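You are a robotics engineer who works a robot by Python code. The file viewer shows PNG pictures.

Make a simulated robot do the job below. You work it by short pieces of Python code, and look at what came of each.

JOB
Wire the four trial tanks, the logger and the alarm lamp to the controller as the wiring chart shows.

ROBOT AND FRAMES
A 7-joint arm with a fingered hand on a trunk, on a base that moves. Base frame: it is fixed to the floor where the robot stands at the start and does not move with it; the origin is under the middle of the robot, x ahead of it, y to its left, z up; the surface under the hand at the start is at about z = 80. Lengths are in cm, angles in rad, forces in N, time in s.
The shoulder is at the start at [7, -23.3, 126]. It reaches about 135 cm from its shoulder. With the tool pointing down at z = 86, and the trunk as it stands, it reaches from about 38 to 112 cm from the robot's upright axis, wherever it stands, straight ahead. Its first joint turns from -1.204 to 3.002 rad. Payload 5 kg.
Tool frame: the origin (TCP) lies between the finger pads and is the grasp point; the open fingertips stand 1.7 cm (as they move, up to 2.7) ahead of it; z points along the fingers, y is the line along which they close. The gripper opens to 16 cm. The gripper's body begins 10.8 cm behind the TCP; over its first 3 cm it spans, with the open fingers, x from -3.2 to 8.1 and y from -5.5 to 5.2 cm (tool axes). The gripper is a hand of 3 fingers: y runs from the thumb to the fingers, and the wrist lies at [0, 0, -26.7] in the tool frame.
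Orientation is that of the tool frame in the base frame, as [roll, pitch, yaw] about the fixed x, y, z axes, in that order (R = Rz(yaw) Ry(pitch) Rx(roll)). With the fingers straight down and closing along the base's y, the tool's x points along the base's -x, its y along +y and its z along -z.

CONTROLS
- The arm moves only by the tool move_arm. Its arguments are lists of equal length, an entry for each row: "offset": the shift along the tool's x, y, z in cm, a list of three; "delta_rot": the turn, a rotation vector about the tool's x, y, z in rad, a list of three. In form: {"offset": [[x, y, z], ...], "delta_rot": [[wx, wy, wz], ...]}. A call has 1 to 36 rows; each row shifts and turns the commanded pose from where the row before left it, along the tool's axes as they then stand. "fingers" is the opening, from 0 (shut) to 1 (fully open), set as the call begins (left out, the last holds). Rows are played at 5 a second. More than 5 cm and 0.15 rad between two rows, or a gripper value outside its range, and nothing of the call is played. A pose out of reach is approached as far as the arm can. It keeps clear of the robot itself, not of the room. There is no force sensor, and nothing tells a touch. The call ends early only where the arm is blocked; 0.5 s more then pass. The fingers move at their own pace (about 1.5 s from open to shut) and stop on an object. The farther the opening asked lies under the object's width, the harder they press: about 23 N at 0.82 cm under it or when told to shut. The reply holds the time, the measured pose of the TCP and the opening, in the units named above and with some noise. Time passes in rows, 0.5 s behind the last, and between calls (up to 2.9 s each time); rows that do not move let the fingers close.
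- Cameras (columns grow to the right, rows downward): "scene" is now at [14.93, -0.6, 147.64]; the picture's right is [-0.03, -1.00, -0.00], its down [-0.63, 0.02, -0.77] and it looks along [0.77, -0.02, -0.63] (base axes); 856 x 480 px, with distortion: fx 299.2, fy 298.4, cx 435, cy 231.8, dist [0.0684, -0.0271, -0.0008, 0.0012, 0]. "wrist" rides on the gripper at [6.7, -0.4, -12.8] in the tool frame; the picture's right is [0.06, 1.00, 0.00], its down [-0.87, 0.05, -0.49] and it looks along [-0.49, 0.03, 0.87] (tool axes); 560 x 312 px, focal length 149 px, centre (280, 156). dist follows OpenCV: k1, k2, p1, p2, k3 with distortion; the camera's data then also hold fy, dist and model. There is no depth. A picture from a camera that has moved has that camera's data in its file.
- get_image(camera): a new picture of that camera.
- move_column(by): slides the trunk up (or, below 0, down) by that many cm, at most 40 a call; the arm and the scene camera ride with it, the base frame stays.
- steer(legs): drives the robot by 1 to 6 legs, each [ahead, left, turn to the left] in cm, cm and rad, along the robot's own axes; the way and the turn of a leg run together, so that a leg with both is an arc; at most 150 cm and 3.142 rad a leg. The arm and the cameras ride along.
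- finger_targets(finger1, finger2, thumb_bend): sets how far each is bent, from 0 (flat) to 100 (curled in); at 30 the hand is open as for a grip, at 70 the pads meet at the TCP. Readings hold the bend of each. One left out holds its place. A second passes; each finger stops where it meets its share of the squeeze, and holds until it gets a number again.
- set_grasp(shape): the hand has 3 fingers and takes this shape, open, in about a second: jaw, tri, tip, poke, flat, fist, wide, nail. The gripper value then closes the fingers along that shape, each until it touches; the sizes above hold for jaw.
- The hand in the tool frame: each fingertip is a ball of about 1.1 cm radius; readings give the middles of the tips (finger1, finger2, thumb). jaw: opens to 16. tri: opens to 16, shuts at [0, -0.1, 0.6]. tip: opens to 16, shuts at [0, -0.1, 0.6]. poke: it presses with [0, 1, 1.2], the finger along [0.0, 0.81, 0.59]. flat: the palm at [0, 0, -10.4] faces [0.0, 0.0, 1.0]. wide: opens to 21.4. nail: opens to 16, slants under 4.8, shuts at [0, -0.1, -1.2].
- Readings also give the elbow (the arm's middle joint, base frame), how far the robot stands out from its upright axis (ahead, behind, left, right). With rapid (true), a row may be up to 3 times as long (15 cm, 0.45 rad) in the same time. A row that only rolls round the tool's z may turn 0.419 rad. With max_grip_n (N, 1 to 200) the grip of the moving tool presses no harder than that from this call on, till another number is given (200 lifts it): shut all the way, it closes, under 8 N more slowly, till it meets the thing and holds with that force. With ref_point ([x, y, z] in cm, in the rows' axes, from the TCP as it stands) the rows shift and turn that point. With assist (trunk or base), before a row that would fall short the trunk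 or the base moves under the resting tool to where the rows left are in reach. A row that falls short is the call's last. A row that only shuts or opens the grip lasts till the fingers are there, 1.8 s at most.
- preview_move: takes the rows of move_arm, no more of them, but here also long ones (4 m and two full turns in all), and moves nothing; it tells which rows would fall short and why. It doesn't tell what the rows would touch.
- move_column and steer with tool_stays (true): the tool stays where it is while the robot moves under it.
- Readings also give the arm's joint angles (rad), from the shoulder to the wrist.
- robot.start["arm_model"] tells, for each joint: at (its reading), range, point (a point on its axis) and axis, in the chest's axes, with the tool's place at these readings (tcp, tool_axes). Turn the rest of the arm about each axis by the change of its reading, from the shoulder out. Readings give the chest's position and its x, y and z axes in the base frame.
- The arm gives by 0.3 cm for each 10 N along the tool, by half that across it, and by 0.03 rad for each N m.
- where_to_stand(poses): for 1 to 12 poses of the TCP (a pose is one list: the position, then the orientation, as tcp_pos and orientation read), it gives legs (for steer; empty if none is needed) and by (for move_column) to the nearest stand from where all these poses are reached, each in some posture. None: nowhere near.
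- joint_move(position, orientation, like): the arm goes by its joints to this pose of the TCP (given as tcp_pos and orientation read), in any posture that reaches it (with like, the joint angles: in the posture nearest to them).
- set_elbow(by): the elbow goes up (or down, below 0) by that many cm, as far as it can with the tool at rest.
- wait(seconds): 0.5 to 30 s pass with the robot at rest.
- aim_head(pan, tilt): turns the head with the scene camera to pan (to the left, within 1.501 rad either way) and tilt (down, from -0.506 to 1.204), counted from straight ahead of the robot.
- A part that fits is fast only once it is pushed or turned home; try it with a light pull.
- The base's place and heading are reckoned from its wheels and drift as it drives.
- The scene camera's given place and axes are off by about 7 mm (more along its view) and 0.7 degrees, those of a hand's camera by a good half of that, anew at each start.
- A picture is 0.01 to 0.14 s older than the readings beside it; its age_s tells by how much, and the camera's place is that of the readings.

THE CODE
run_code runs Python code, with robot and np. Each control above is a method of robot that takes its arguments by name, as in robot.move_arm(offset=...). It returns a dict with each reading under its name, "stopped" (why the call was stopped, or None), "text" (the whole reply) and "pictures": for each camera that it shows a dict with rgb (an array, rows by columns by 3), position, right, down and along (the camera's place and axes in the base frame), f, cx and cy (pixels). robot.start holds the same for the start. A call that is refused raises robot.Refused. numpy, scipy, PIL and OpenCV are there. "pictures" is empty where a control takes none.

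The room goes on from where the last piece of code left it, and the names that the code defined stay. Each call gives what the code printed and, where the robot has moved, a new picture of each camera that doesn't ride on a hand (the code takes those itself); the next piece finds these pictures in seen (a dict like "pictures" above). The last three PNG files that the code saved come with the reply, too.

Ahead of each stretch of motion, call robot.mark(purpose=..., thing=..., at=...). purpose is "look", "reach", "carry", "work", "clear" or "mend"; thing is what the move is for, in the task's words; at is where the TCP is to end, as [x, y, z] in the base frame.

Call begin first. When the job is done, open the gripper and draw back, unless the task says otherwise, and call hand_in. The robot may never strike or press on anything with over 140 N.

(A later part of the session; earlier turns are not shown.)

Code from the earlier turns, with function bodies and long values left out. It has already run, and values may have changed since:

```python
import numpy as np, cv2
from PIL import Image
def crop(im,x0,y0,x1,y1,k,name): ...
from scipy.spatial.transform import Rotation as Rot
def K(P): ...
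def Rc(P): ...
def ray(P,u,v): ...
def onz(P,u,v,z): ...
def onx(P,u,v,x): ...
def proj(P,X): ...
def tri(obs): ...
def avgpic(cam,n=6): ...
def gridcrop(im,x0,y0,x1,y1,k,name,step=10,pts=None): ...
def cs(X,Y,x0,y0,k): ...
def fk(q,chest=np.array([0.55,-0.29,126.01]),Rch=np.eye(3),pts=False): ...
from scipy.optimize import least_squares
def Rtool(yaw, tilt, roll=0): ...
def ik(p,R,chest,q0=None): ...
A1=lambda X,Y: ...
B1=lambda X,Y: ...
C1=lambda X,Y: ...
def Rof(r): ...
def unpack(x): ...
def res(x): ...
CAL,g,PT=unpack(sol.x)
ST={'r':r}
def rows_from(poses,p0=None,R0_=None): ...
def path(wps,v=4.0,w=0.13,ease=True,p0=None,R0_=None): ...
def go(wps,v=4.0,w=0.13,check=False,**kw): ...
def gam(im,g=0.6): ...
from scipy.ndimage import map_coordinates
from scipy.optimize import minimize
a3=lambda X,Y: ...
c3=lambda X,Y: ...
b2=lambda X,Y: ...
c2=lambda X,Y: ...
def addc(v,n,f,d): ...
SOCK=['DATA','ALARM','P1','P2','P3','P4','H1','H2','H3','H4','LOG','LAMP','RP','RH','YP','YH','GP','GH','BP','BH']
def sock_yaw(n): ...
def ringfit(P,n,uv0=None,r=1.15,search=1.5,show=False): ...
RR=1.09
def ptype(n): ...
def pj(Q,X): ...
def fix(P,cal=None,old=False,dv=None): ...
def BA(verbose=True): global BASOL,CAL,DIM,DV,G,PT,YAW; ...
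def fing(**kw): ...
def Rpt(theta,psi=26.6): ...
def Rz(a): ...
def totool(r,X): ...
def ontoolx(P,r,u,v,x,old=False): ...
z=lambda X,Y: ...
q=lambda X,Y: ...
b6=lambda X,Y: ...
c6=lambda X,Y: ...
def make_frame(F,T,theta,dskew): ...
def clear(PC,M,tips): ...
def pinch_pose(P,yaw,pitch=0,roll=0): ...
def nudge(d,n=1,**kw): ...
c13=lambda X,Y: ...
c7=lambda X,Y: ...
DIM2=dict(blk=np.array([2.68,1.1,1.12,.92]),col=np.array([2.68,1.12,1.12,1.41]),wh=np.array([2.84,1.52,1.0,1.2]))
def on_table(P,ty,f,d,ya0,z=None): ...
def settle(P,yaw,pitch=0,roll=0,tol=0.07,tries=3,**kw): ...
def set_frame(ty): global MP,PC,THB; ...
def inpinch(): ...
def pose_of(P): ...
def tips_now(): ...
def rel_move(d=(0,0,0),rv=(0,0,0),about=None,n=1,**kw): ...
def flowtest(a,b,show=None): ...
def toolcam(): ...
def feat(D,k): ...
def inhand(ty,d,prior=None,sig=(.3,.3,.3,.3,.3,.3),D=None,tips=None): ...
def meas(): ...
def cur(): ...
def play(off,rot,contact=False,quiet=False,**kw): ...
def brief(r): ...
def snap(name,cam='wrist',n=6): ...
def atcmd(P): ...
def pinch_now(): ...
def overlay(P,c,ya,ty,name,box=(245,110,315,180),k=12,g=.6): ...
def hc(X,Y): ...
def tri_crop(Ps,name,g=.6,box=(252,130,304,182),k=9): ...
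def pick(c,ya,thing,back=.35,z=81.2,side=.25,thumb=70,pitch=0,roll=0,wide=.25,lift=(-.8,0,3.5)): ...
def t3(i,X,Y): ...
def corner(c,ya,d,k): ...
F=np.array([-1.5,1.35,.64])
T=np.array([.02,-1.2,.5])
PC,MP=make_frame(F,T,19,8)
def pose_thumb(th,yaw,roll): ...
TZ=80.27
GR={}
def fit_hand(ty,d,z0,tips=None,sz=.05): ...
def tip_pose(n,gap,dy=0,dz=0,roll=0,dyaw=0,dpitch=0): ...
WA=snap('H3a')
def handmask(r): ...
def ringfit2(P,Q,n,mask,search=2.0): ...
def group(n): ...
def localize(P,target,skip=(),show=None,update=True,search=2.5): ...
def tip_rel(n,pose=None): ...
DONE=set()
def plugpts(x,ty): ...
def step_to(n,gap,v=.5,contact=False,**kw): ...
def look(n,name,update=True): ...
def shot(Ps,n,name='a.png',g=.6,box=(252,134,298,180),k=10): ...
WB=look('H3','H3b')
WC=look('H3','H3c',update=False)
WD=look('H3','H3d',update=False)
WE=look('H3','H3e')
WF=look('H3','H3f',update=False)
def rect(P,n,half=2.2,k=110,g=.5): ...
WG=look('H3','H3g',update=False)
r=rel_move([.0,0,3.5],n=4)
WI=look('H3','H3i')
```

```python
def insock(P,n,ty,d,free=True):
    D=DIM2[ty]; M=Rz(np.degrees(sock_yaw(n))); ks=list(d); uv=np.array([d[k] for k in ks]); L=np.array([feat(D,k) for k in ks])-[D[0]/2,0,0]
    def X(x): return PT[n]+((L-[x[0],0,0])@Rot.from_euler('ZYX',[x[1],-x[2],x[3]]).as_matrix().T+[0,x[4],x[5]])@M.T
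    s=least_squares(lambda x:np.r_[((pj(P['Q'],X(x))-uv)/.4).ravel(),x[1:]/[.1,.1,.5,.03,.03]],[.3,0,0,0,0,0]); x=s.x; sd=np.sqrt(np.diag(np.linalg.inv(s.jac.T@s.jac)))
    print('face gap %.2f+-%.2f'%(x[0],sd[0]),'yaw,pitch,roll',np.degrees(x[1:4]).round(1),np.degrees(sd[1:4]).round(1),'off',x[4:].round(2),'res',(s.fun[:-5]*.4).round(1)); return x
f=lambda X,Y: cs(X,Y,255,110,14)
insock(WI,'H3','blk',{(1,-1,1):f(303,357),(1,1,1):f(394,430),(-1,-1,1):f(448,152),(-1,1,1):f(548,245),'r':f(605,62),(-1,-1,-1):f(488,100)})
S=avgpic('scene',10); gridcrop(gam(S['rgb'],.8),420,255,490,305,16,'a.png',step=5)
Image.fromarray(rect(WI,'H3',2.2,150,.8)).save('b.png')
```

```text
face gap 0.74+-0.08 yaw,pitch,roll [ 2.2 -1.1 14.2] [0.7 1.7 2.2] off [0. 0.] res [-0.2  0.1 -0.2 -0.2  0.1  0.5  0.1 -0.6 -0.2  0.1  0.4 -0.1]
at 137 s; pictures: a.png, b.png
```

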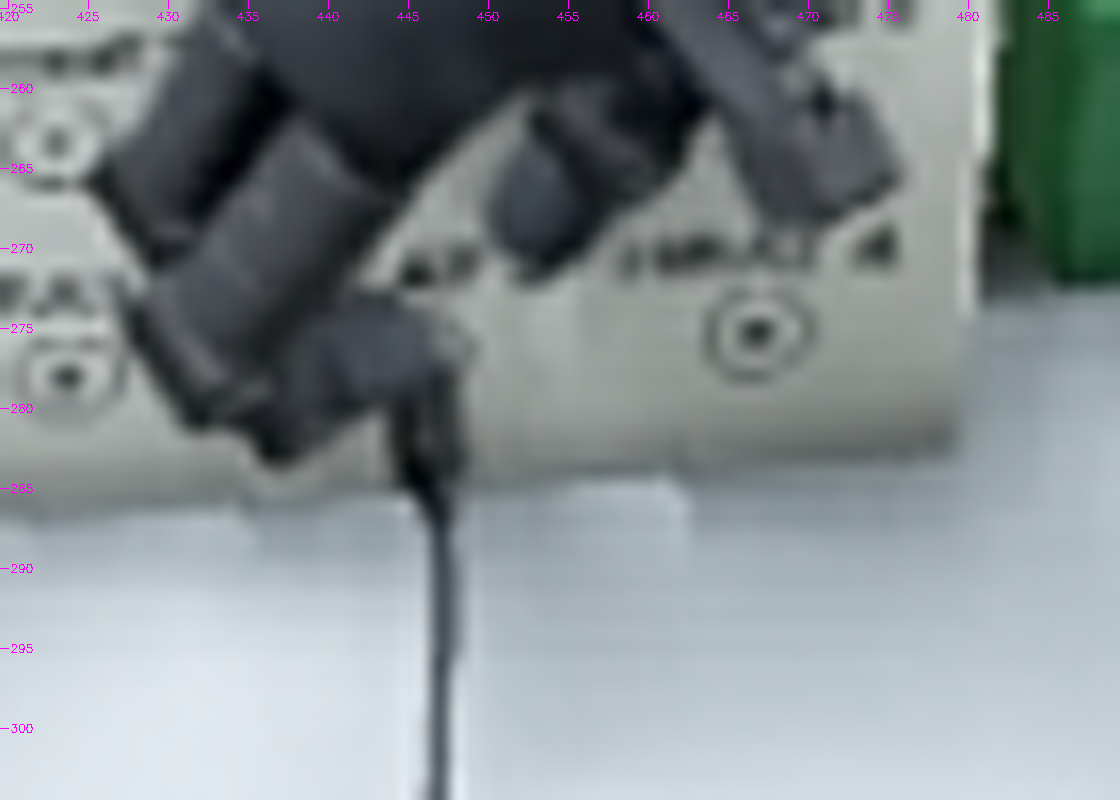

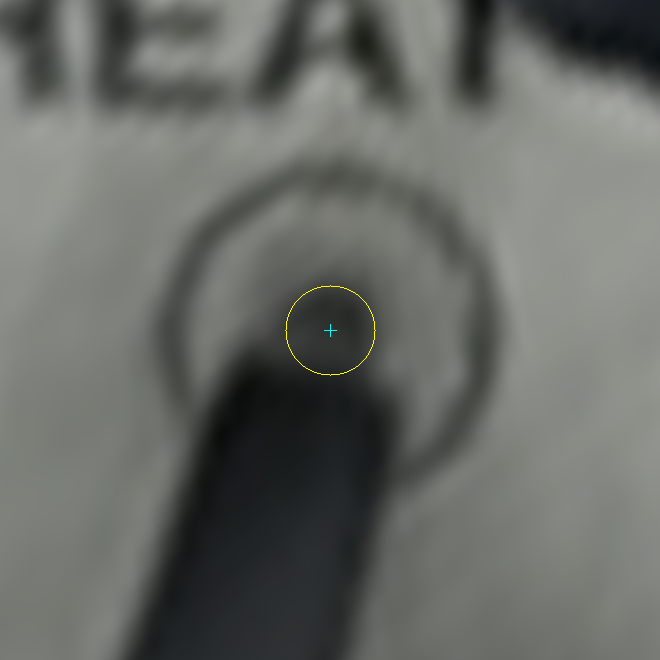

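```python
def sock_pinch(n,back,dy=0,dz=0,dyaw=0,pitch=0,roll=0):
    ya=np.degrees(sock_yaw(n)); return pinch_pose(PT[n]+Rz(ya)@np.array([-back,dy,dz]),ya+dyaw,pitch,roll)
def pinch_rel(n,pose=None):
    p,R=pose or cur(); return ((p+R@PC-PT[n])@Rz(np.degrees(sock_yaw(n)))).round(2)
robot.mark(purpose='work',thing='black lead',at=sock_pinch('H3',3.4)[0].round(1).tolist())
go([sock_pinch('H3',4.3,-.1,2,10),sock_pinch('H3',4.4,-.1,0,12)],v=1.2,w=.08)
P0=snap('p0'); print(pinch_rel('H3',localize(P0,'H3',skip=['H3'])))
r=fing(finger2=75,thumb_bend=70); print(inpinch())
P1=snap('p1'); print(pinch_rel('H3',localize(P1,'H3',skip=['H3'],update=False)))
go([sock_pinch('H3',3.75,-.1,0,12)],v=.3,contact=True)
P2=snap('p2'); print(pinch_rel('H3',localize(P2,'H3',skip=['H3'],update=False)))
Image.fromarray(np.vstack([np.hstack([gridcrop(gam(P['rgb'],.5),250,140,296,186,10,None,step=5) for P in (P0,P1,P2)]),np.hstack([rect(P,'H3',2.3,100) [:460,:460] if rect(P,'H3',2.3,100).shape[0]>=460 else cv2.resize(rect(P,'H3',2.3,100),(460,460)) for P in (P0,P1,P2)])])).save('a.png')
```

```text
t 139.2 meas-cmd [ 0.18 -0.   -0.02] [0.  0.2 0. ] tcp [104.5    1.37  84.29] tips [[1.54, 2.74, -1.17], [-1.47, 2.72, 0.56], [0.04, -2.36, 0.51]] w 4.19 
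rings [('P2', np.float64(1.0), [0.0, 0.01]), ('P3', np.float64(1.0), [0.08, -0.02]), ('H2', np.float64(1.0), [-0.06, 0.06]), ('H4', np.float64(0.66), [-0.18, -0.35]), ('GP', np.float64(1.0), [0.07, 0.36])]
seen-cmd [-0.06  0.05  0.  ] [ 0.02 -0.05 -0.04]
[-4.4  -0.05 -0.01]
t 140.4 bend [66.0, 74.0, 70.0] tips [[1.54, 2.74, -1.17], [-1.44, 0.32, 0.12], [-0.09, -1.34, 0.62]] d 2.20 
[[-3.54  1.55  0.61]
 [ 0.37  0.5   0.61]
 [-0.02 -1.56 -0.06]]
rings [('P2', np.float64(1.0), [0.03, -0.01]), ('P3', np.float64(1.0), [0.03, 0.01]), ('H2', np.float64(0.6), [-0.15, 0.31]), ('H4', np.float64(0.74), [-0.18, -0.35]), ('GP', np.float64(1.0), [0.27, 0.43])]
seen-cmd [-0.14  0.09  0.04] [ 0.02 -0.03  0.07]
[-4.55  0.04  0.03]
t 141.5 meas-cmd [-0.38 -0.02 -0.06] [0.1 0.4 0.4] tcp [105.1    1.34  84.29] tips [[1.54, 2.74, -1.17], [-1.46, 0.59, 0.07], [-0.05, -1.17, 0.4]] w 3.04 
rings [('P2', np.float64(1.0), [0.04, -0.01]), ('P3', np.float64(1.0), [0.02, -0.01]), ('H2', np.float64(0.49), [-0.02, 0.34]), ('H4', np.float64(0.99), [-0.06, -0.05]), ('GP', np.float64(1.0), [0.47, 0.57])]
seen-cmd [-0.46  0.02 -0.08] [0.02 0.04 0.21]
[-4.21 -0.1  -0.08]
at 141 s; pictures: scene, a.png
```

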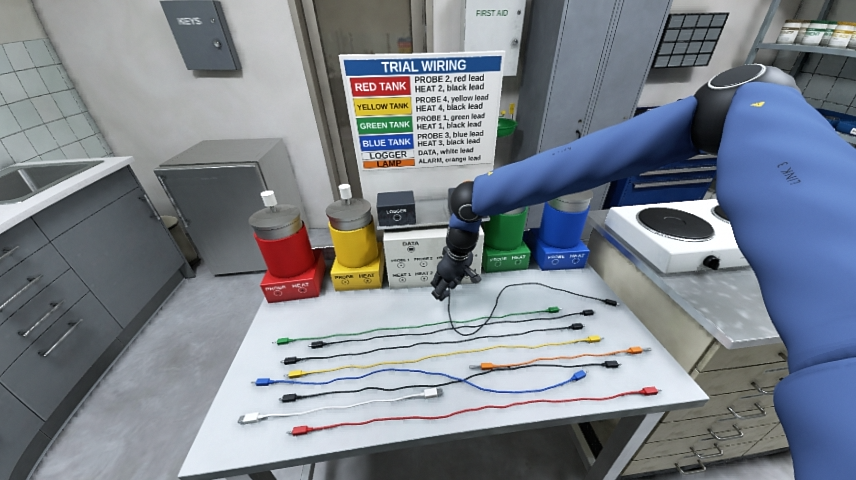

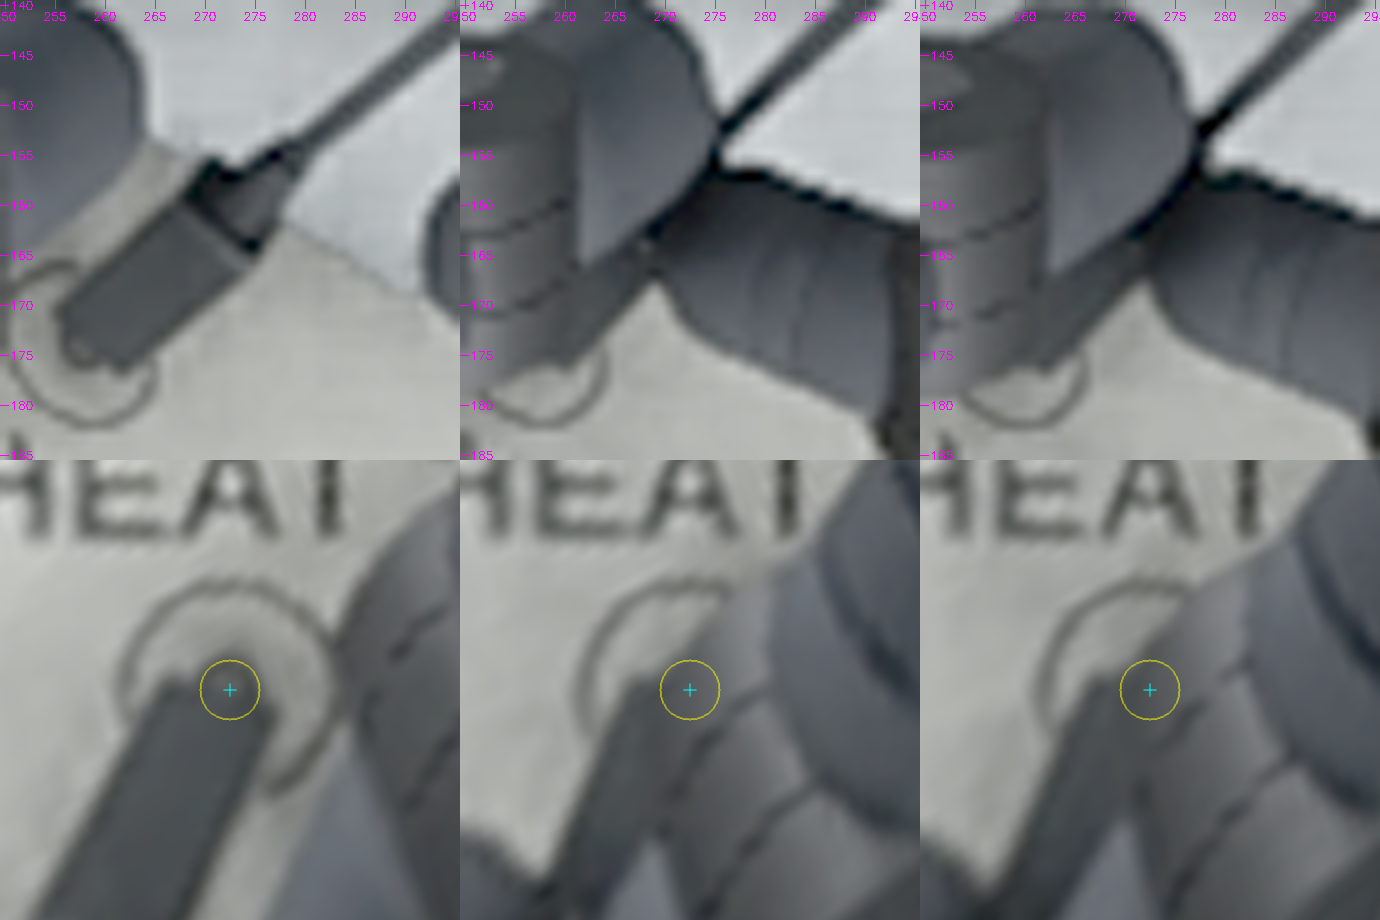

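```python
go([sock_pinch('H3',4.3,-.1,0,12)],v=.5,contact=True)
robot.mark(purpose='clear',thing='black lead',at=[103,1,89])
r=fing(finger2=63,thumb_bend=66)
S=avgpic('scene',8); gridcrop(S['rgb'],585,285,635,320,16,'a.png',step=5)
```

```text
t 142.4 meas-cmd [-0.04 -0.03  0.02] [0.  0.2 0.1] tcp [104.55   1.37  84.29] tips [[1.54, 2.74, -1.17], [-1.47, 0.45, 0.06], [0.02, -1.35, 0.48]] w 3.25 
t 143.6 bend [66.0, 63.0, 66.0] tips [[1.54, 2.74, -1.17], [-1.59, 2.34, 0.56], [0.06, -2.13, 0.5]] d 4.77
at 144 s; pictures: scene, a.png
```

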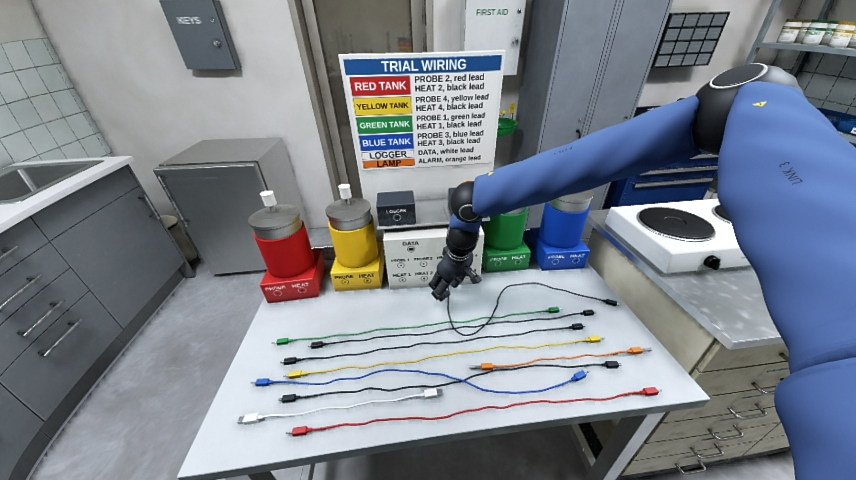

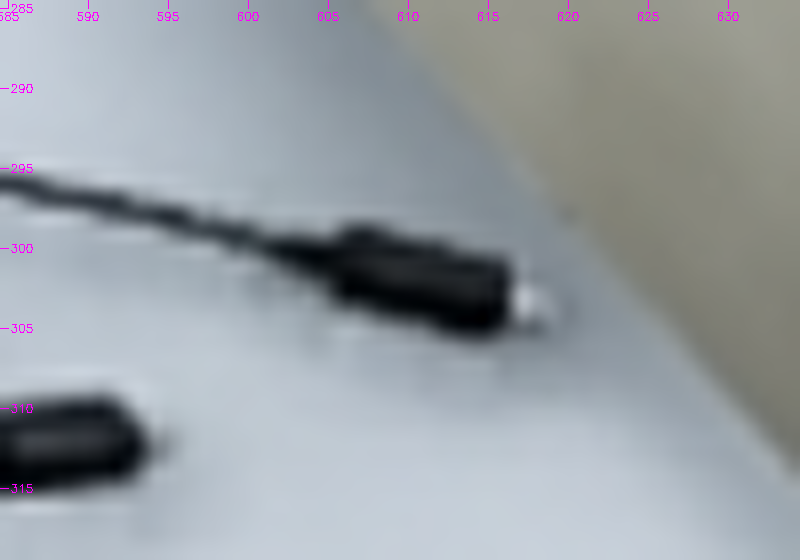

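```python
def from_scene(S,c_,rear,tip):
    Q=fix(S); c=onz(Q,*c_,TZ+.55); d=onz(Q,*tip,TZ+.55)-onz(Q,*rear,TZ+.55); ya=np.degrees(np.arctan2(d[1],d[0])); print('scene plug',c.round(2),round(ya,1)); return c,ya
c,ya=from_scene(S,(611,302.2),(602,300.3),(618.5,303.6))
def hover_pose(c,ya,h=83.3):
    a,l=Rz(ya)[:,0],Rz(ya)[:,1]; th=c-.45*a-2.3*l; th[2]=h; return pose_thumb(th,ya+2,-2)
robot.mark(purpose='reach',thing='black lead',at=hover_pose(c,ya,81.5)[0].round(1).tolist())
p,R=cur()
r=go([(p+[-.3,0,3],R),pinch_pose((104,-9,88),-35)],v=3)
WJ=snap('H3j'); localize(WJ,'H3',skip=['H3'],search=3)
r=go([pinch_pose((98,-35,88),-95),hover_pose(c,ya)],v=4)
r=fing(finger2=66,thumb_bend=70)
WH=snap('Wh2'); overlay(WH,c,ya,'blk','a.png',box=(245,115,315,185)); 
u,v=pj(WJ['Q'],PT['H3'])[0].astype(int); print(u,v); gridcrop(gam(WJ['rgb'],.7),max(u-60,0),max(v-50,0),u+40,v+30,10,'b.png',pts=pj(WJ['Q'],PT['H3']))
```

```text
scene plug [ 95.08 -45.9   80.82] -115.0
t 145.6 meas-cmd [0.12 0.03 0.05] [-0.   0.2 -0.2] tcp [103.22  -8.82  88.36] tips [[1.54, 2.74, -1.17], [-1.59, 2.34, 0.56], [0.04, -2.01, 0.5]] w 3.86 
rings [('P2', np.float64(1.0), [0.02, -0.03]), ('P4', np.float64(0.5), [-0.42, -0.07]), ('H1', np.float64(0.99), [-0.07, -0.0]), ('H2', np.float64(0.92), [0.23, 0.05]), ('GP', np.float64(0.51), [0.24, 0.14])]
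seen-cmd [-0.03  0.04 -0.05] [-0.01 -0.02 -0.09]
t 148.6 meas-cmd [ 0.16 -0.24  0.05] [ 0.2 -0.1  0.2] tcp [ 94.59 -44.63  83.63] tips [[1.54, 2.74, -1.17], [-1.59, 2.34, 0.56], [0.04, -2.01, 0.5]] w 3.86 
t 150.2 bend [66.0, 66.0, 70.0] tips [[1.54, 2.74, -1.17], [-1.55, 1.82, 0.62], [-0.04, -1.19, 0.42]] d 3.37 
368 163
at 150 s; pictures: scene, a.png, b.png
```

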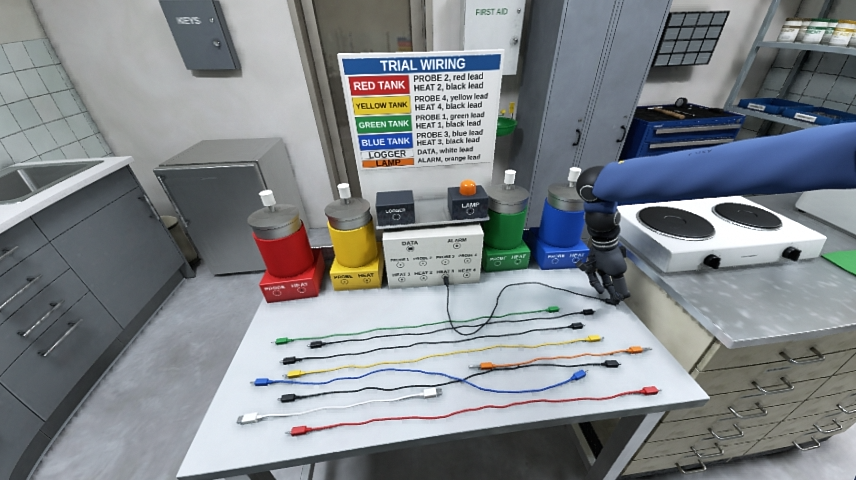

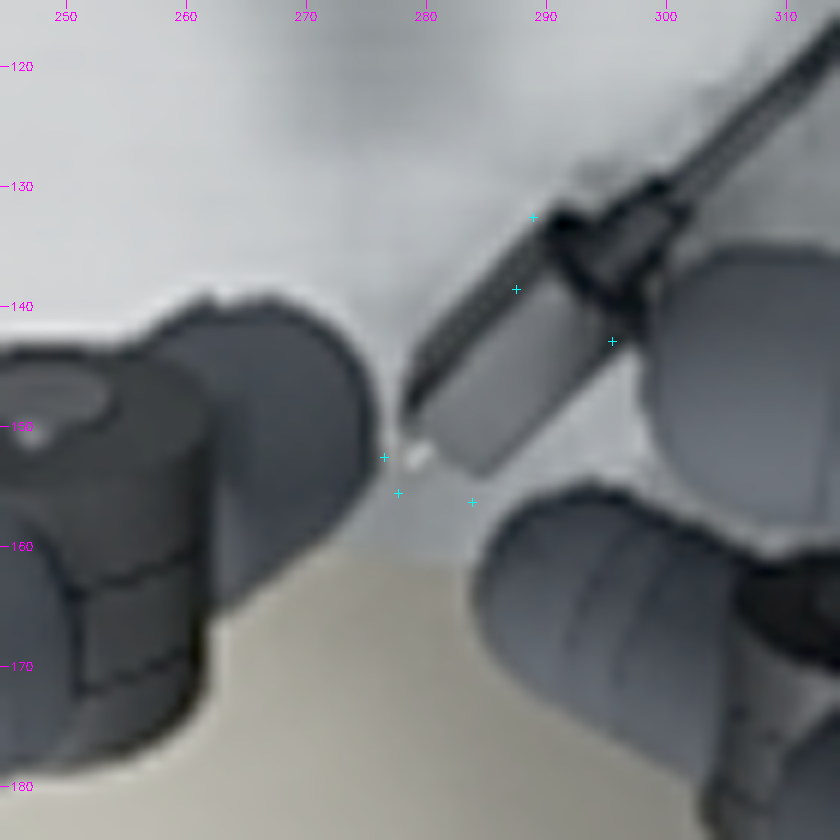

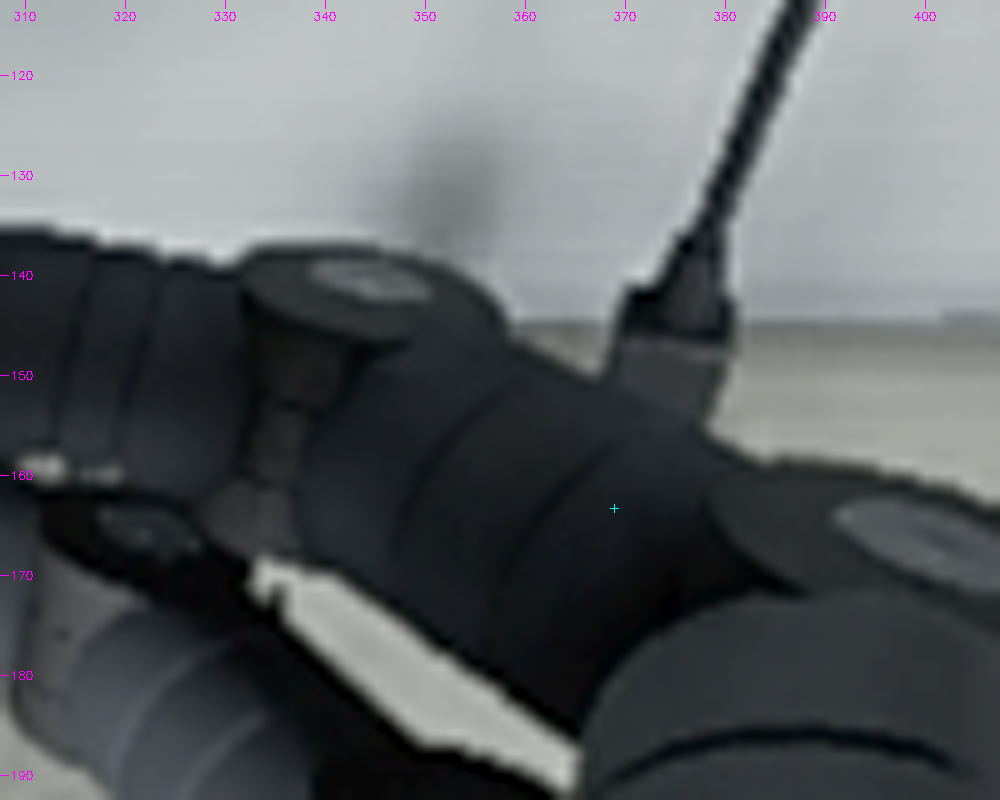

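```python
def hc(X,Y): return cs(X,Y,245,115,12)
c,ya=on_table(atcmd(WH),'blk',hc,{(-1,-1,1):(545,272),(-1,1,1):(642,335),(1,-1,1):(412,428),(1,1,1):(482,480),(-1,-1,-1):(555,203),'r':(675,195)},ya)
F2O=64.5
def pick(c,ya,thing,back=.45,z=81.47,lat=1.72,roll=-1,dyaw=2,lift=(-.5,0,2.4),pitch=0):
    a,l=Rz(ya)[:,0],Rz(ya)[:,1]; th=c-back*a-lat*l; th[2]=z
    def pt(th):
        R=pinch_pose([0,0,0],ya+dyaw,pitch,roll)[1]; return th-R@T,R
    robot.mark(purpose='reach',thing=thing,at=pt(th)[0].round(1).tolist())
    go([pt(th-.2*l+[0,0,1.1]),pt(th-.2*l+[0,0,.25]),pt(th)+(.3,)],v=.9,w=.08,contact=True)
    pm,Rm=meas(); print('tips z',(pm+np.array(ST['r']['fingertips'])@Rm.T)[:,2])
    A=snap('g0'); fing(finger2=75); B=snap('g1')
    robot.mark(purpose='carry',thing=thing,at=(cur()[0]+Rz(ya)@lift).round(1).tolist())
    r=rel_move(Rz(ya)@np.array(lift),n=3); brief(r); C=snap('g2'); return A,B,C
fing(finger2=F2O)
A,B,C=pick(c,ya,'black lead')
def grip_crop(A,C,name='a.png',g=.55): Image.fromarray(np.hstack([gridcrop(gam(P['rgb'],g),258,134,298,174,16,None,step=5) for P in (A,C)])).save(name)
def gc(X,Y): return cs(X%640,Y,258,134,16)
grip_crop(A,C)
```

```text
plug [ 95.25 -45.69] yaw -118.3 res [ 0.2  0.3 -0.2 -0.3 -1.2  0.9  0.1  0.6  0.6  0.   0.4 -1.1]
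t 151.1 bend [66.0, 64.0, 70.0] tips [[1.54, 2.74, -1.17], [-1.53, 2.22, 0.62], [-0.04, -1.19, 0.42]] d 3.73 
t 152.4 meas-cmd [ 0.09 -0.04 -0.04] [-0.2  0.1  0. ] tcp [ 95.22 -44.44  81.77] tips [[1.54, 2.74, -1.17], [-1.53, 2.22, 0.62], [-0.04, -1.19, 0.42]] w 3.09 
tips z [81.98  81.287 81.527]
t 153.5 bend [66.0, 70.0, 70.0] tips [[1.54, 2.74, -1.17], [-1.52, 1.29, 0.37], [0.03, -1.27, 0.47]] d 2.99 
t 154.6 meas-cmd [ 0.1   0.17 -0.02] [-0.2 -0.1  0.1] tcp [ 95.51 -43.91  84.16] tips [[1.54, 2.74, -1.17], [-1.51, 1.28, 0.27], [-0.05, -1.22, 0.54]] w 3.05 
t 154.6 bend [66.0, 70.0, 70.0] tips [[1.54, 2.74, -1.17], [-1.51, 1.28, 0.27], [-0.05, -1.22, 0.54]] d 2.91
at 155 s; pictures: scene, a.png
```

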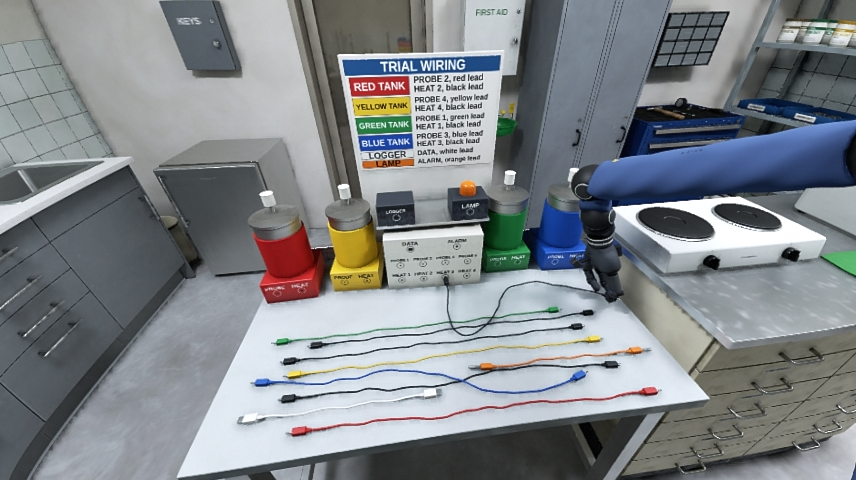

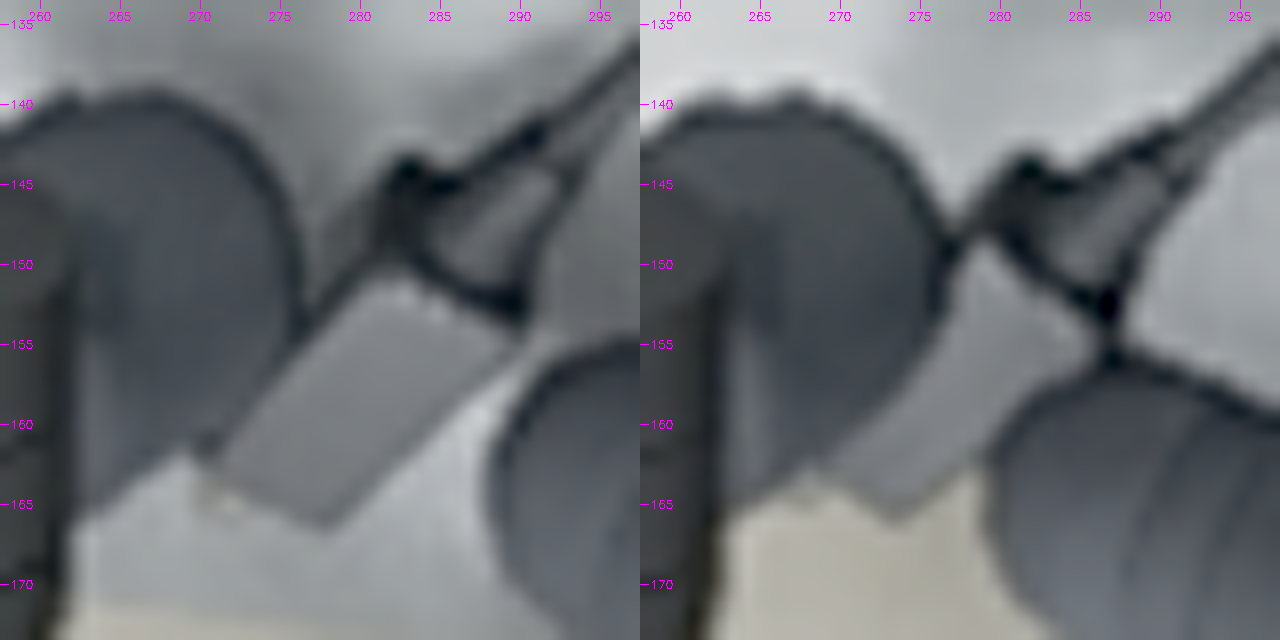

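```python
def tip_in_pinch(): return ((GR['tip']-PC)@MP).round(2)
print('old',tip_in_pinch())
fit_hand('blk',{(-1,-1,1):t3(2,1187,157),(-1,1,1):t3(2,1251,218),(1,1,1):t3(2,1140,321),(-1,-1,-1):t3(2,1207,113),'r':t3(2,1283,104)},-.65); print('old no tip',tip_in_pinch())
x=fit_hand('blk',{(-1,-1,1):gc(983,232),(-1,1,1):gc(1112,345),(1,1,1):gc(897,526),(-1,-1,-1):gc(1028,152),'r':gc(1178,158)},-.65,C['r']['fingertips']); print(tip_in_pinch())
RL=-np.degrees(x[5])
robot.mark(purpose='carry',thing='black lead',at=tip_pose('BH',-.9,roll=RL)[0].round(1).tolist())
wps=[pinch_pose((98,-44.5,86),-75),pinch_pose((103,-43.5,86),-25,0,RL/2),tip_pose('BH',1.3,roll=RL)+(2.,)]
r=go(wps,v=3.2,check=True); brief(r)
WA=snap('BHa'); localize(WA,'BH',show='b.png'); print(tip_rel('BH')); shot([WA],'BH',k=15)
```

```text
old [ 2.55 -0.27 -0.75]
centre [ 0.35 -0.04 -0.68] yaw,pitch,roll [-5.3 -2.4 11.1] sd [0.06 0.03 0.05] [1.  1.3 2.4] res [-0.9  0.7  0.1 -0.1 -0.1  0.4  0.3 -0.6  0.6 -0.3]
old no tip [ 2.58 -0.25 -0.77]
centre [ 0.49 -0.   -0.66] yaw,pitch,roll [-7.8 -2.2 11.2] sd [0.06 0.04 0.05] [1.  1.3 2.4] res [-0.1  1.  -0.3  0.  -0.2  0.1  0.5 -0.2  0.1 -0.8]
tips in plug frame [[-4.26, 1.18, 0.9], [-0.6, 1.52, 0.72], [-0.44, -1.38, 0.92]]
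[ 2.72 -0.31 -0.75]
18 every row is in reach
fingertips at the last pose, as now bent (base frame): [[103.8, -41.5, 85.0], [107.4, -41.5, 84.8], [107.4, -44.4, 85.1]]
t 158.7 meas-cmd [-0.05 -0.01  0.08] [-0.1  0.1 -0.2] tcp [106.73 -43.3   85.16] tips [[1.54, 2.74, -1.17], [-1.51, 1.28, 0.27], [-0.01, -1.13, 0.52]] w 3.0 
t 158.7 bend [66.0, 70.0, 70.0] tips [[1.54, 2.74, -1.17], [-1.51, 1.28, 0.27], [-0.01, -1.13, 0.52]] d 2.85 
rings [('BP', np.float64(0.78), [0.06, -0.03])]
seen-cmd [-0.12  0.12 -0.09] [0.01 0.07 0.06]
(array([-1.47,  0.09, -0.04]), array([ -0.1,  -0.2, -11.3]))
at 159 s; pictures: scene, b.png, a.png
```

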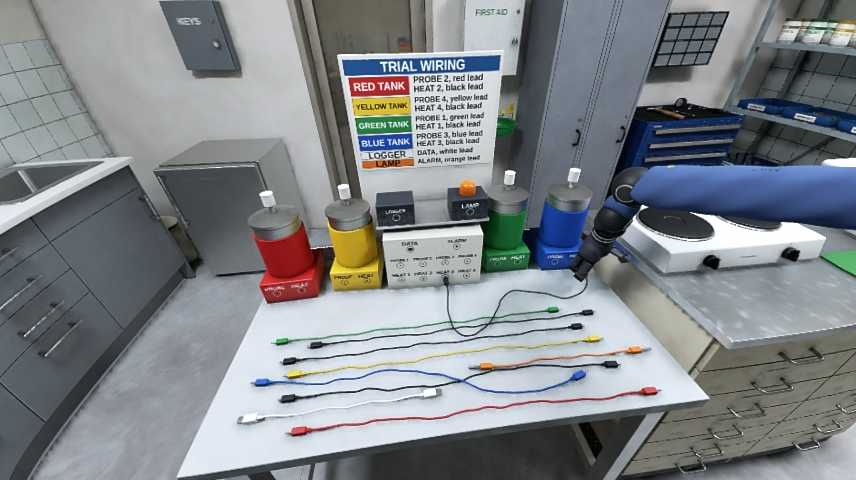

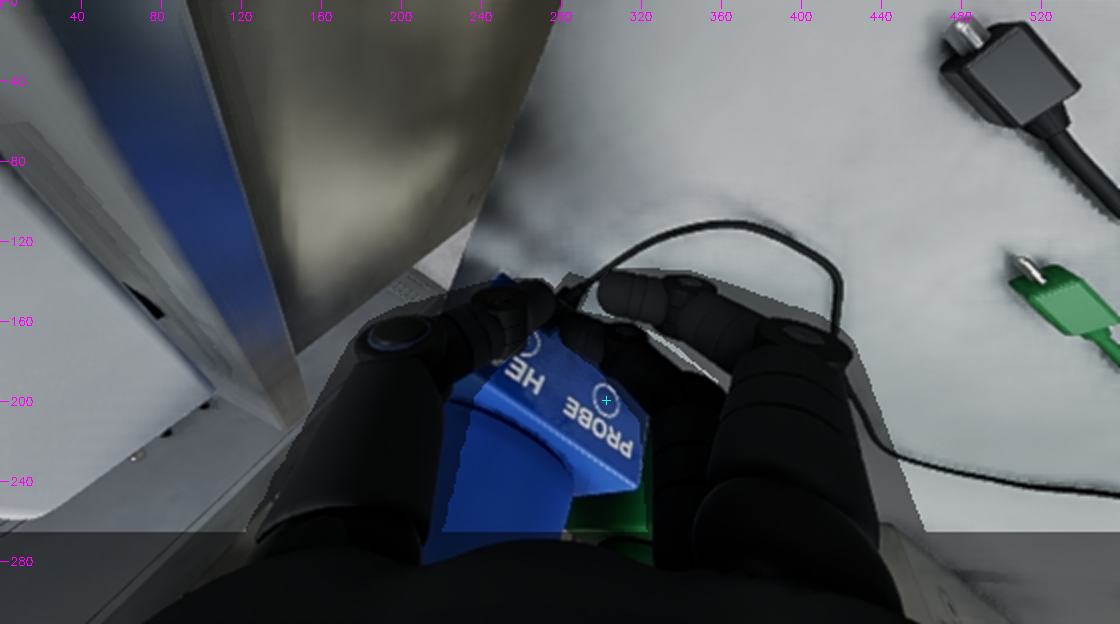

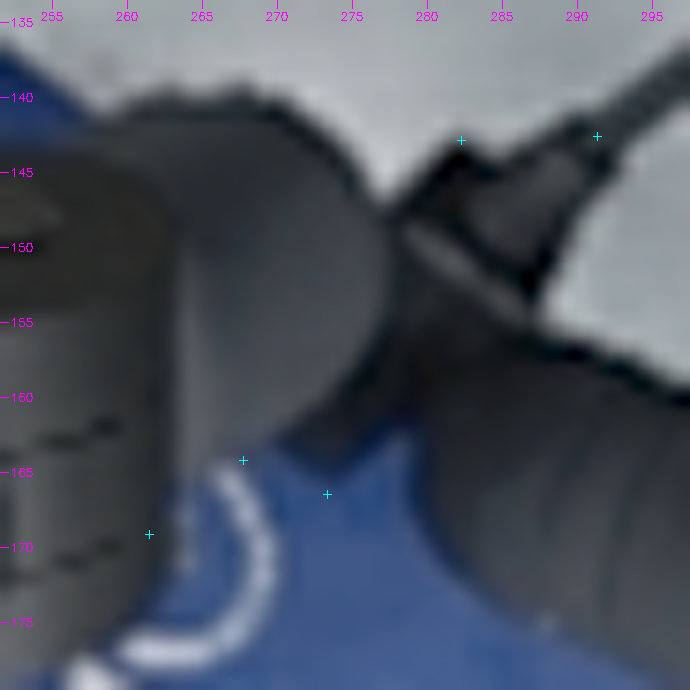

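```python
_hm=handmask
def handmask(r):
    m=_hm(r)
    if abs(r['fingertips'][2][1]+1.2)<.3 and r['fingertips'][1][1]<1.6:
        cv2.fillPoly(m,[np.array([(265,167),(270,165),(273,168),(277,165),(278,169),(283,175),(295,182),(295,200),(240,200),(240,182),(255,180),(261,177),(265,171)])],0)
    return m
import inspect
def ringfit2(P,Q,n,mask,search=2.0):
    X=PT[n]; ya=sock_yaw(n); ey=np.array([-np.sin(ya),np.cos(ya),0]); ez=np.array([0,0,1.]); nx=np.cross(ey,ez)
    d=X-Q['position']
    if d@Q['along']<5 or d@nx/np.linalg.norm(d)<.25 or np.linalg.norm(d)>34: return None
    th=np.linspace(0,2*np.pi,96,endpoint=False); c0=pj(Q,X)[0]
    im=P['rgb'].astype(float); im=im.min(2) if n[0] in 'RGBL' else im[...,:2].mean(2); sg=1 if n[0] in 'RGBL' else -1
    rr=[pj(Q,X+r_*(np.cos(th)[:,None]*ey+np.sin(th)[:,None]*ez))-c0 for r_ in(RR,RR-.24,RR+.24)]
    q=(rr[0]+c0).round().astype(int); ok=(q[:,0]>3)&(q[:,0]<556)&(q[:,1]>3)&(q[:,1]<308)
    ok[ok]=mask[q[ok,1],q[ok,0]]==0
    if ok.mean()<.3: return None
    rr=[a[ok] for a in rr]
    def prof(c):
        s=[map_coordinates(im,[(a+c)[:,1],(a+c)[:,0]],order=1,mode='nearest') for a in rr]
        return np.minimum(sg*(s[0]-s[1]),sg*(s[0]-s[2]))*.7+.15*sg*(2*s[0]-s[1]-s[2])
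    sc=lambda c:-np.mean(np.clip(prof(c),-3,None))
    g=np.arange(-search,search+.01,.5); best=min(((sc(c0+[a,b]),a,b) for a in g for b in g))
    o=minimize(sc,c0+best[1:],method='Nelder-Mead',options=dict(xatol=.01,fatol=1e-3,initial_simplex=c0+best[1:]+np.array([[0,0],[.4,0],[0,.4]])))
    pr=prof(o.x); good=(pr>.3*np.percentile(pr,75)).mean()*ok.mean()
    return o.x,-o.fun,float(good)
def localize(P,target,skip=(),show=None,update=True,search=2.0,sp=.1):
    Pc=atcmd(P); Q=fix(Pc); m=handmask(P['r']); ob=[]
    for n in SOCK:
        if n in skip or n in DONE: continue
        f=ringfit2(P,Q,n,m,search)
        if f and f[1]>8 and f[2]>(.28 if n==target else .6): ob.append((n,f[0],f[2]))
    if not ob:
        print('no rings'); P['Q']=Q; P['true']=P['cmd']; return P['cmd']
    X=np.array([PT[o[0]] for o in ob]); uv=np.array([o[1] for o in ob]); sg=np.array([(.12 if o[2]>.85 else .22)+(0 if group(o[0])==group(target) else .6) for o in ob])[:,None]
    s=least_squares(lambda x:np.r_[((pj(fix(Pc,dv=x),X)-uv)/sg).ravel(),x/([sp]*3+[.0025]*3)],np.zeros(6),loss='soft_l1')
    Q2=fix(Pc,dv=s.x); e=pj(Q2,X)-uv
    Mt=lambda q:np.array([q['right'],q['down'],q['along']]).T
    dR=Mt(Q2)@Mt(Q).T; p,R=P['cmd']; pn=Q2['position']+dR@(p-Q['position']); Rn=dR@R
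    print('rings',' '.join('%s %.2f(%.1f,%.1f)'%(o[0],o[2],*e[i]) for i,o in enumerate(ob)),'| seen-cmd',(pn-p).round(2),np.degrees(Rot.from_matrix(dR).as_rotvec()).round(1))
    P['ob']=ob; P['Q']=Q2; P['true']=(pn,Rn)
    if update: ST['cmd']=(pn,Rn); ST['var']=[.02**2,.001**2]
    if show: gridcrop(gam(P['rgb'],.8),0,0,560,312,2,show,40,pts=uv)
    return pn,Rn
DONE.add('H3')
robot.mark(purpose='work',thing='black lead',at=tip_pose('BH',-.9,roll=RL)[0].round(1).tolist())
step_to('BH',.35,v=.7,roll=RL); WB=look('BH','BHb'); shot([WB],'BH',k=15)
```

```text
t 159.6 meas-cmd [ 0.07 -0.19  0.05] [-0.2 -0.2  0.2] tcp [107.73 -43.37  85.1 ] tips [[1.54, 2.74, -1.17], [-1.51, 1.28, 0.27], [-0.01, -1.13, 0.52]] w 2.99 
rings BH 0.33(0.0,-0.0) | seen-cmd [-0.04  0.01 -0.05] [-0.  0.  0.]
tip [-0.38 -0.02 -0.04] [  0.    0.  -11.3]
at 160 s; pictures: scene, a.png
```

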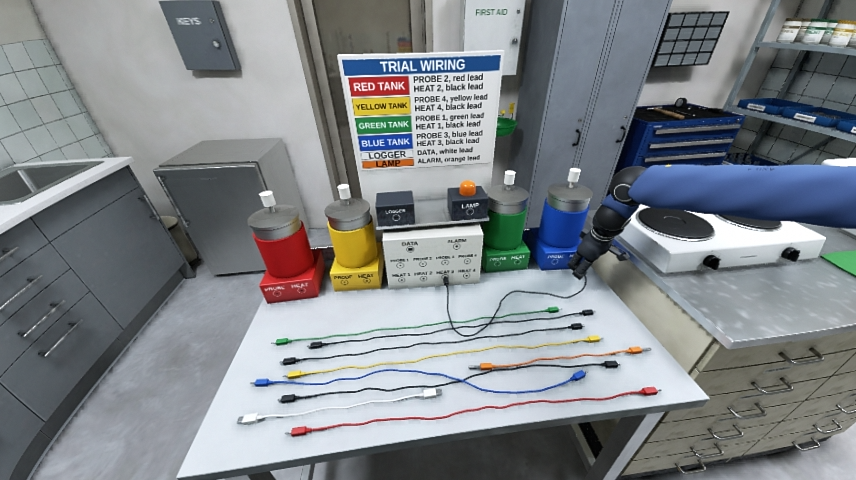

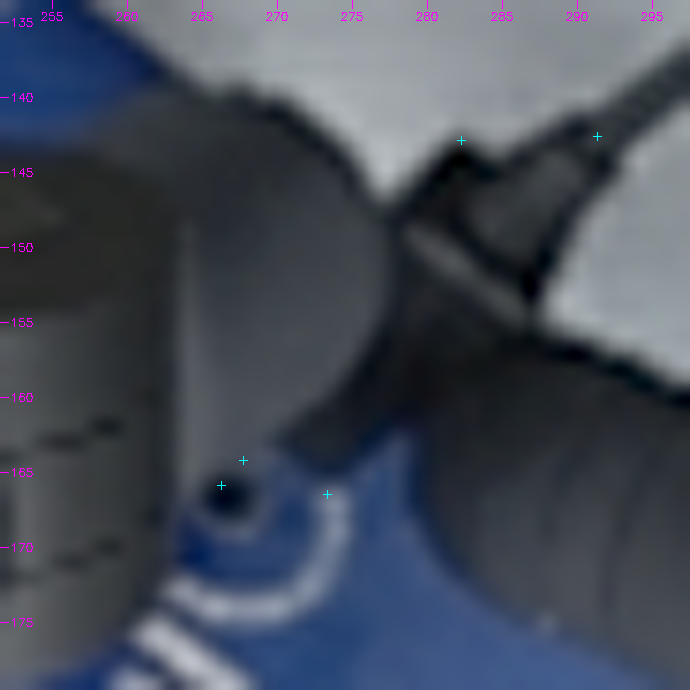

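```python
step_to('BH',-.65,v=.25,contact=True,roll=RL,dz=.02); WC=look('BH','BHc',update=False)
Image.fromarray(np.hstack([rect(P,'BH',1.8) for P in (WB,WC)])).save('b.png'); shot([WB,WC],'BH',g=.5,k=15)
```

```text
t 161.1 meas-cmd [ 0.21 -0.3   0.15] [-0.2 -0.3  0.2] tcp [108.72 -43.39  85.11] tips [[1.54, 2.74, -1.17], [-1.56, 0.1, -0.24], [-0.03, -1.24, 0.45]] w 3.14 
no rings
tip [0.65 0.   0.02] [  0.   -0.  -11.2]
at 162 s; pictures: scene, b.png, a.png
```

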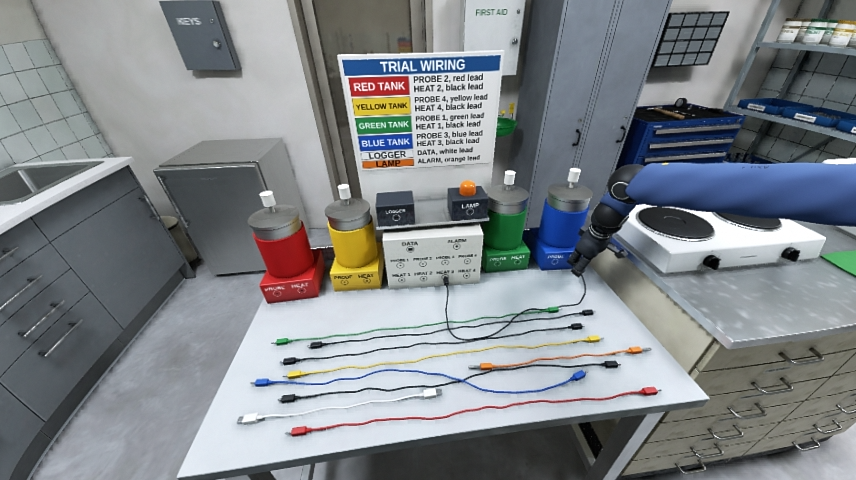

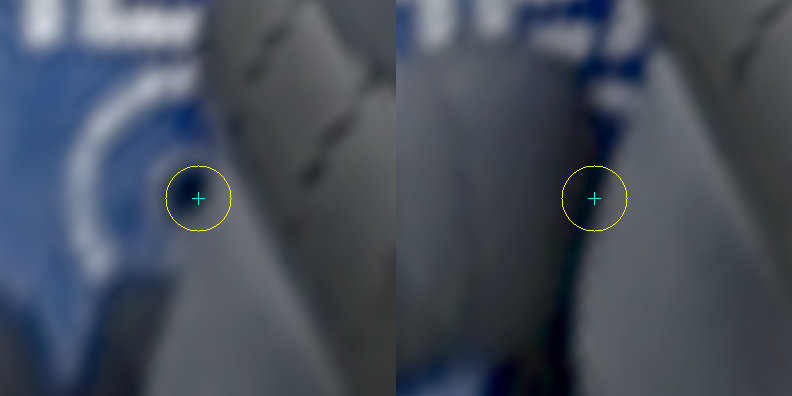

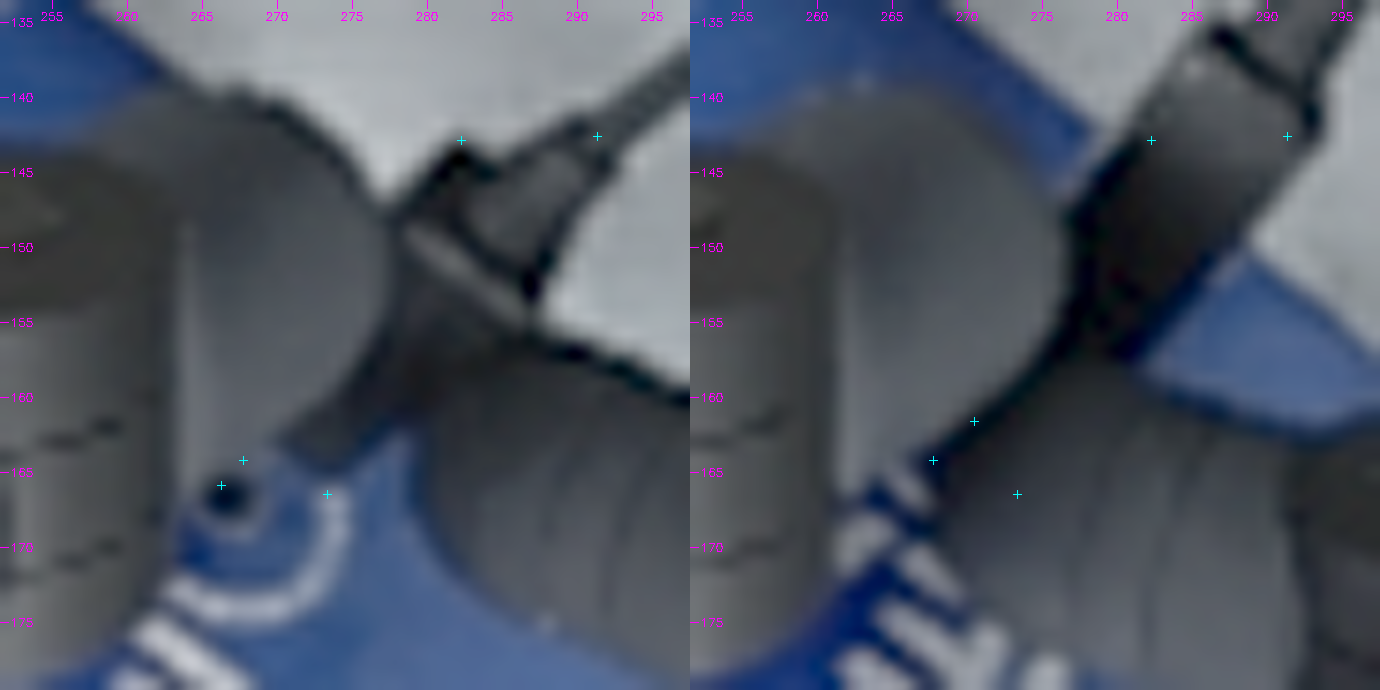

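```python
robot.mark(purpose='mend',thing='black lead',at=[107,-43.4,88])
r=rel_move([-1.2,0,2.2],n=3); r=fing(finger2=F2O)
WI=snap('BHi'); localize(WI,'BH',show='b.png',search=3); gridcrop(gam(WI['rgb'],.6),245,110,315,180,12,'a.png',step=5,pts=pj(WI['Q'],PT['BH']))
```

```text
t 162.7 meas-cmd [ 0.12 -0.01  0.14] [-0.2 -0.3  0.3] tcp [107.55 -43.39  87.35] tips [[1.54, 2.74, -1.17], [-1.56, 0.1, -0.24], [-0.03, -1.24, 0.45]] w 3.14 
t 163.6 bend [66.0, 64.0, 70.0] tips [[1.54, 2.74, -1.17], [-1.49, 2.22, 0.62], [-0.03, -1.24, 0.45]] d 3.76 
no rings
at 164 s; pictures: scene, a.png
```

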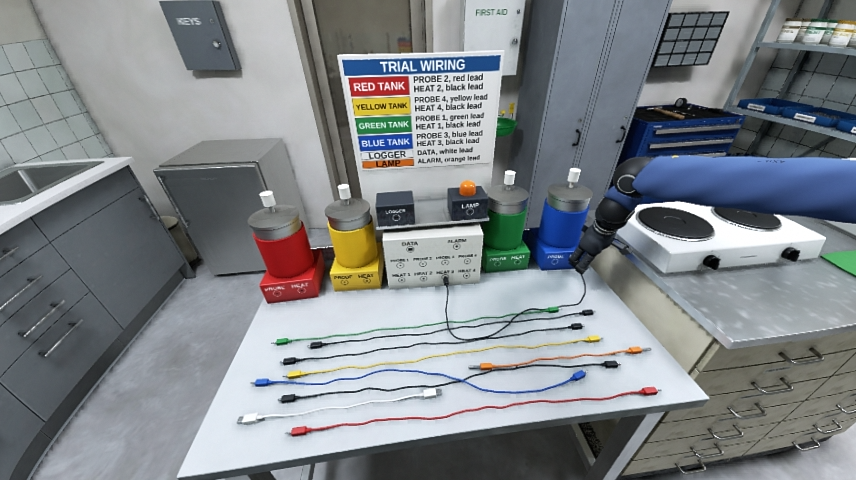

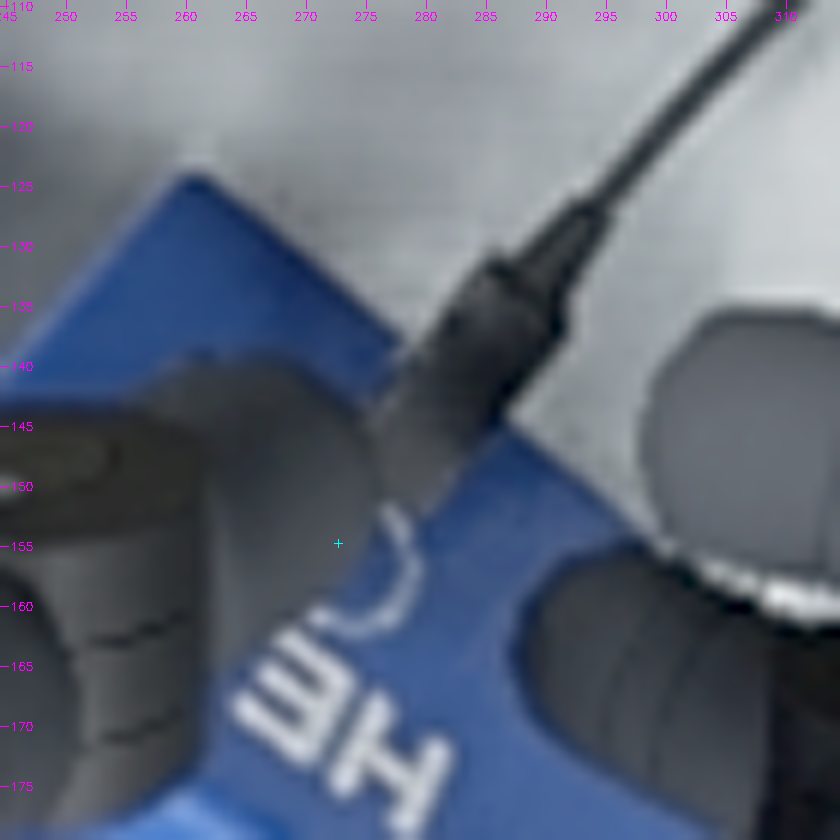

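```python
Pw=snap('w'); Ps=snap('s','scene')
```

```text
at 164 s; pictures: none, as the robot has not moved
```

```python
print('PC',PC,'MP',MP,'T',T,'F',F); print(GR)
Image.fromarray(cv2.resize(Pw['rgb'],None,fx=2.5,fy=2.5,interpolation=cv2.INTER_CUBIC)).save('w.png')
Image.fromarray(cv2.resize(Ps['rgb'],None,fx=2,fy=2,interpolation=cv2.INTER_CUBIC)).save('s.png')
```

```text
PC [-0.74   0.075  0.57 ] MP [[-0.868 -0.395 -0.302]
 [-0.373  0.919 -0.128]
 [ 0.329  0.001 -0.944]] T [ 0.02 -1.2   0.5 ] F [-1.5   1.35  0.64]
{'ty': 'blk', 'x': array([ 0.492, -0.001, -0.662, -0.137, -0.038,  0.196]), 'R': array([[-0.794, -0.509, -0.333],
       [-0.49 ,  0.859, -0.147],
       [ 0.361,  0.046, -0.931]]), 'tip': array([-2.752, -1.126,  2.169]), 'L': np.float64(0.92)}
at 164 s; pictures: w.png, s.png
```

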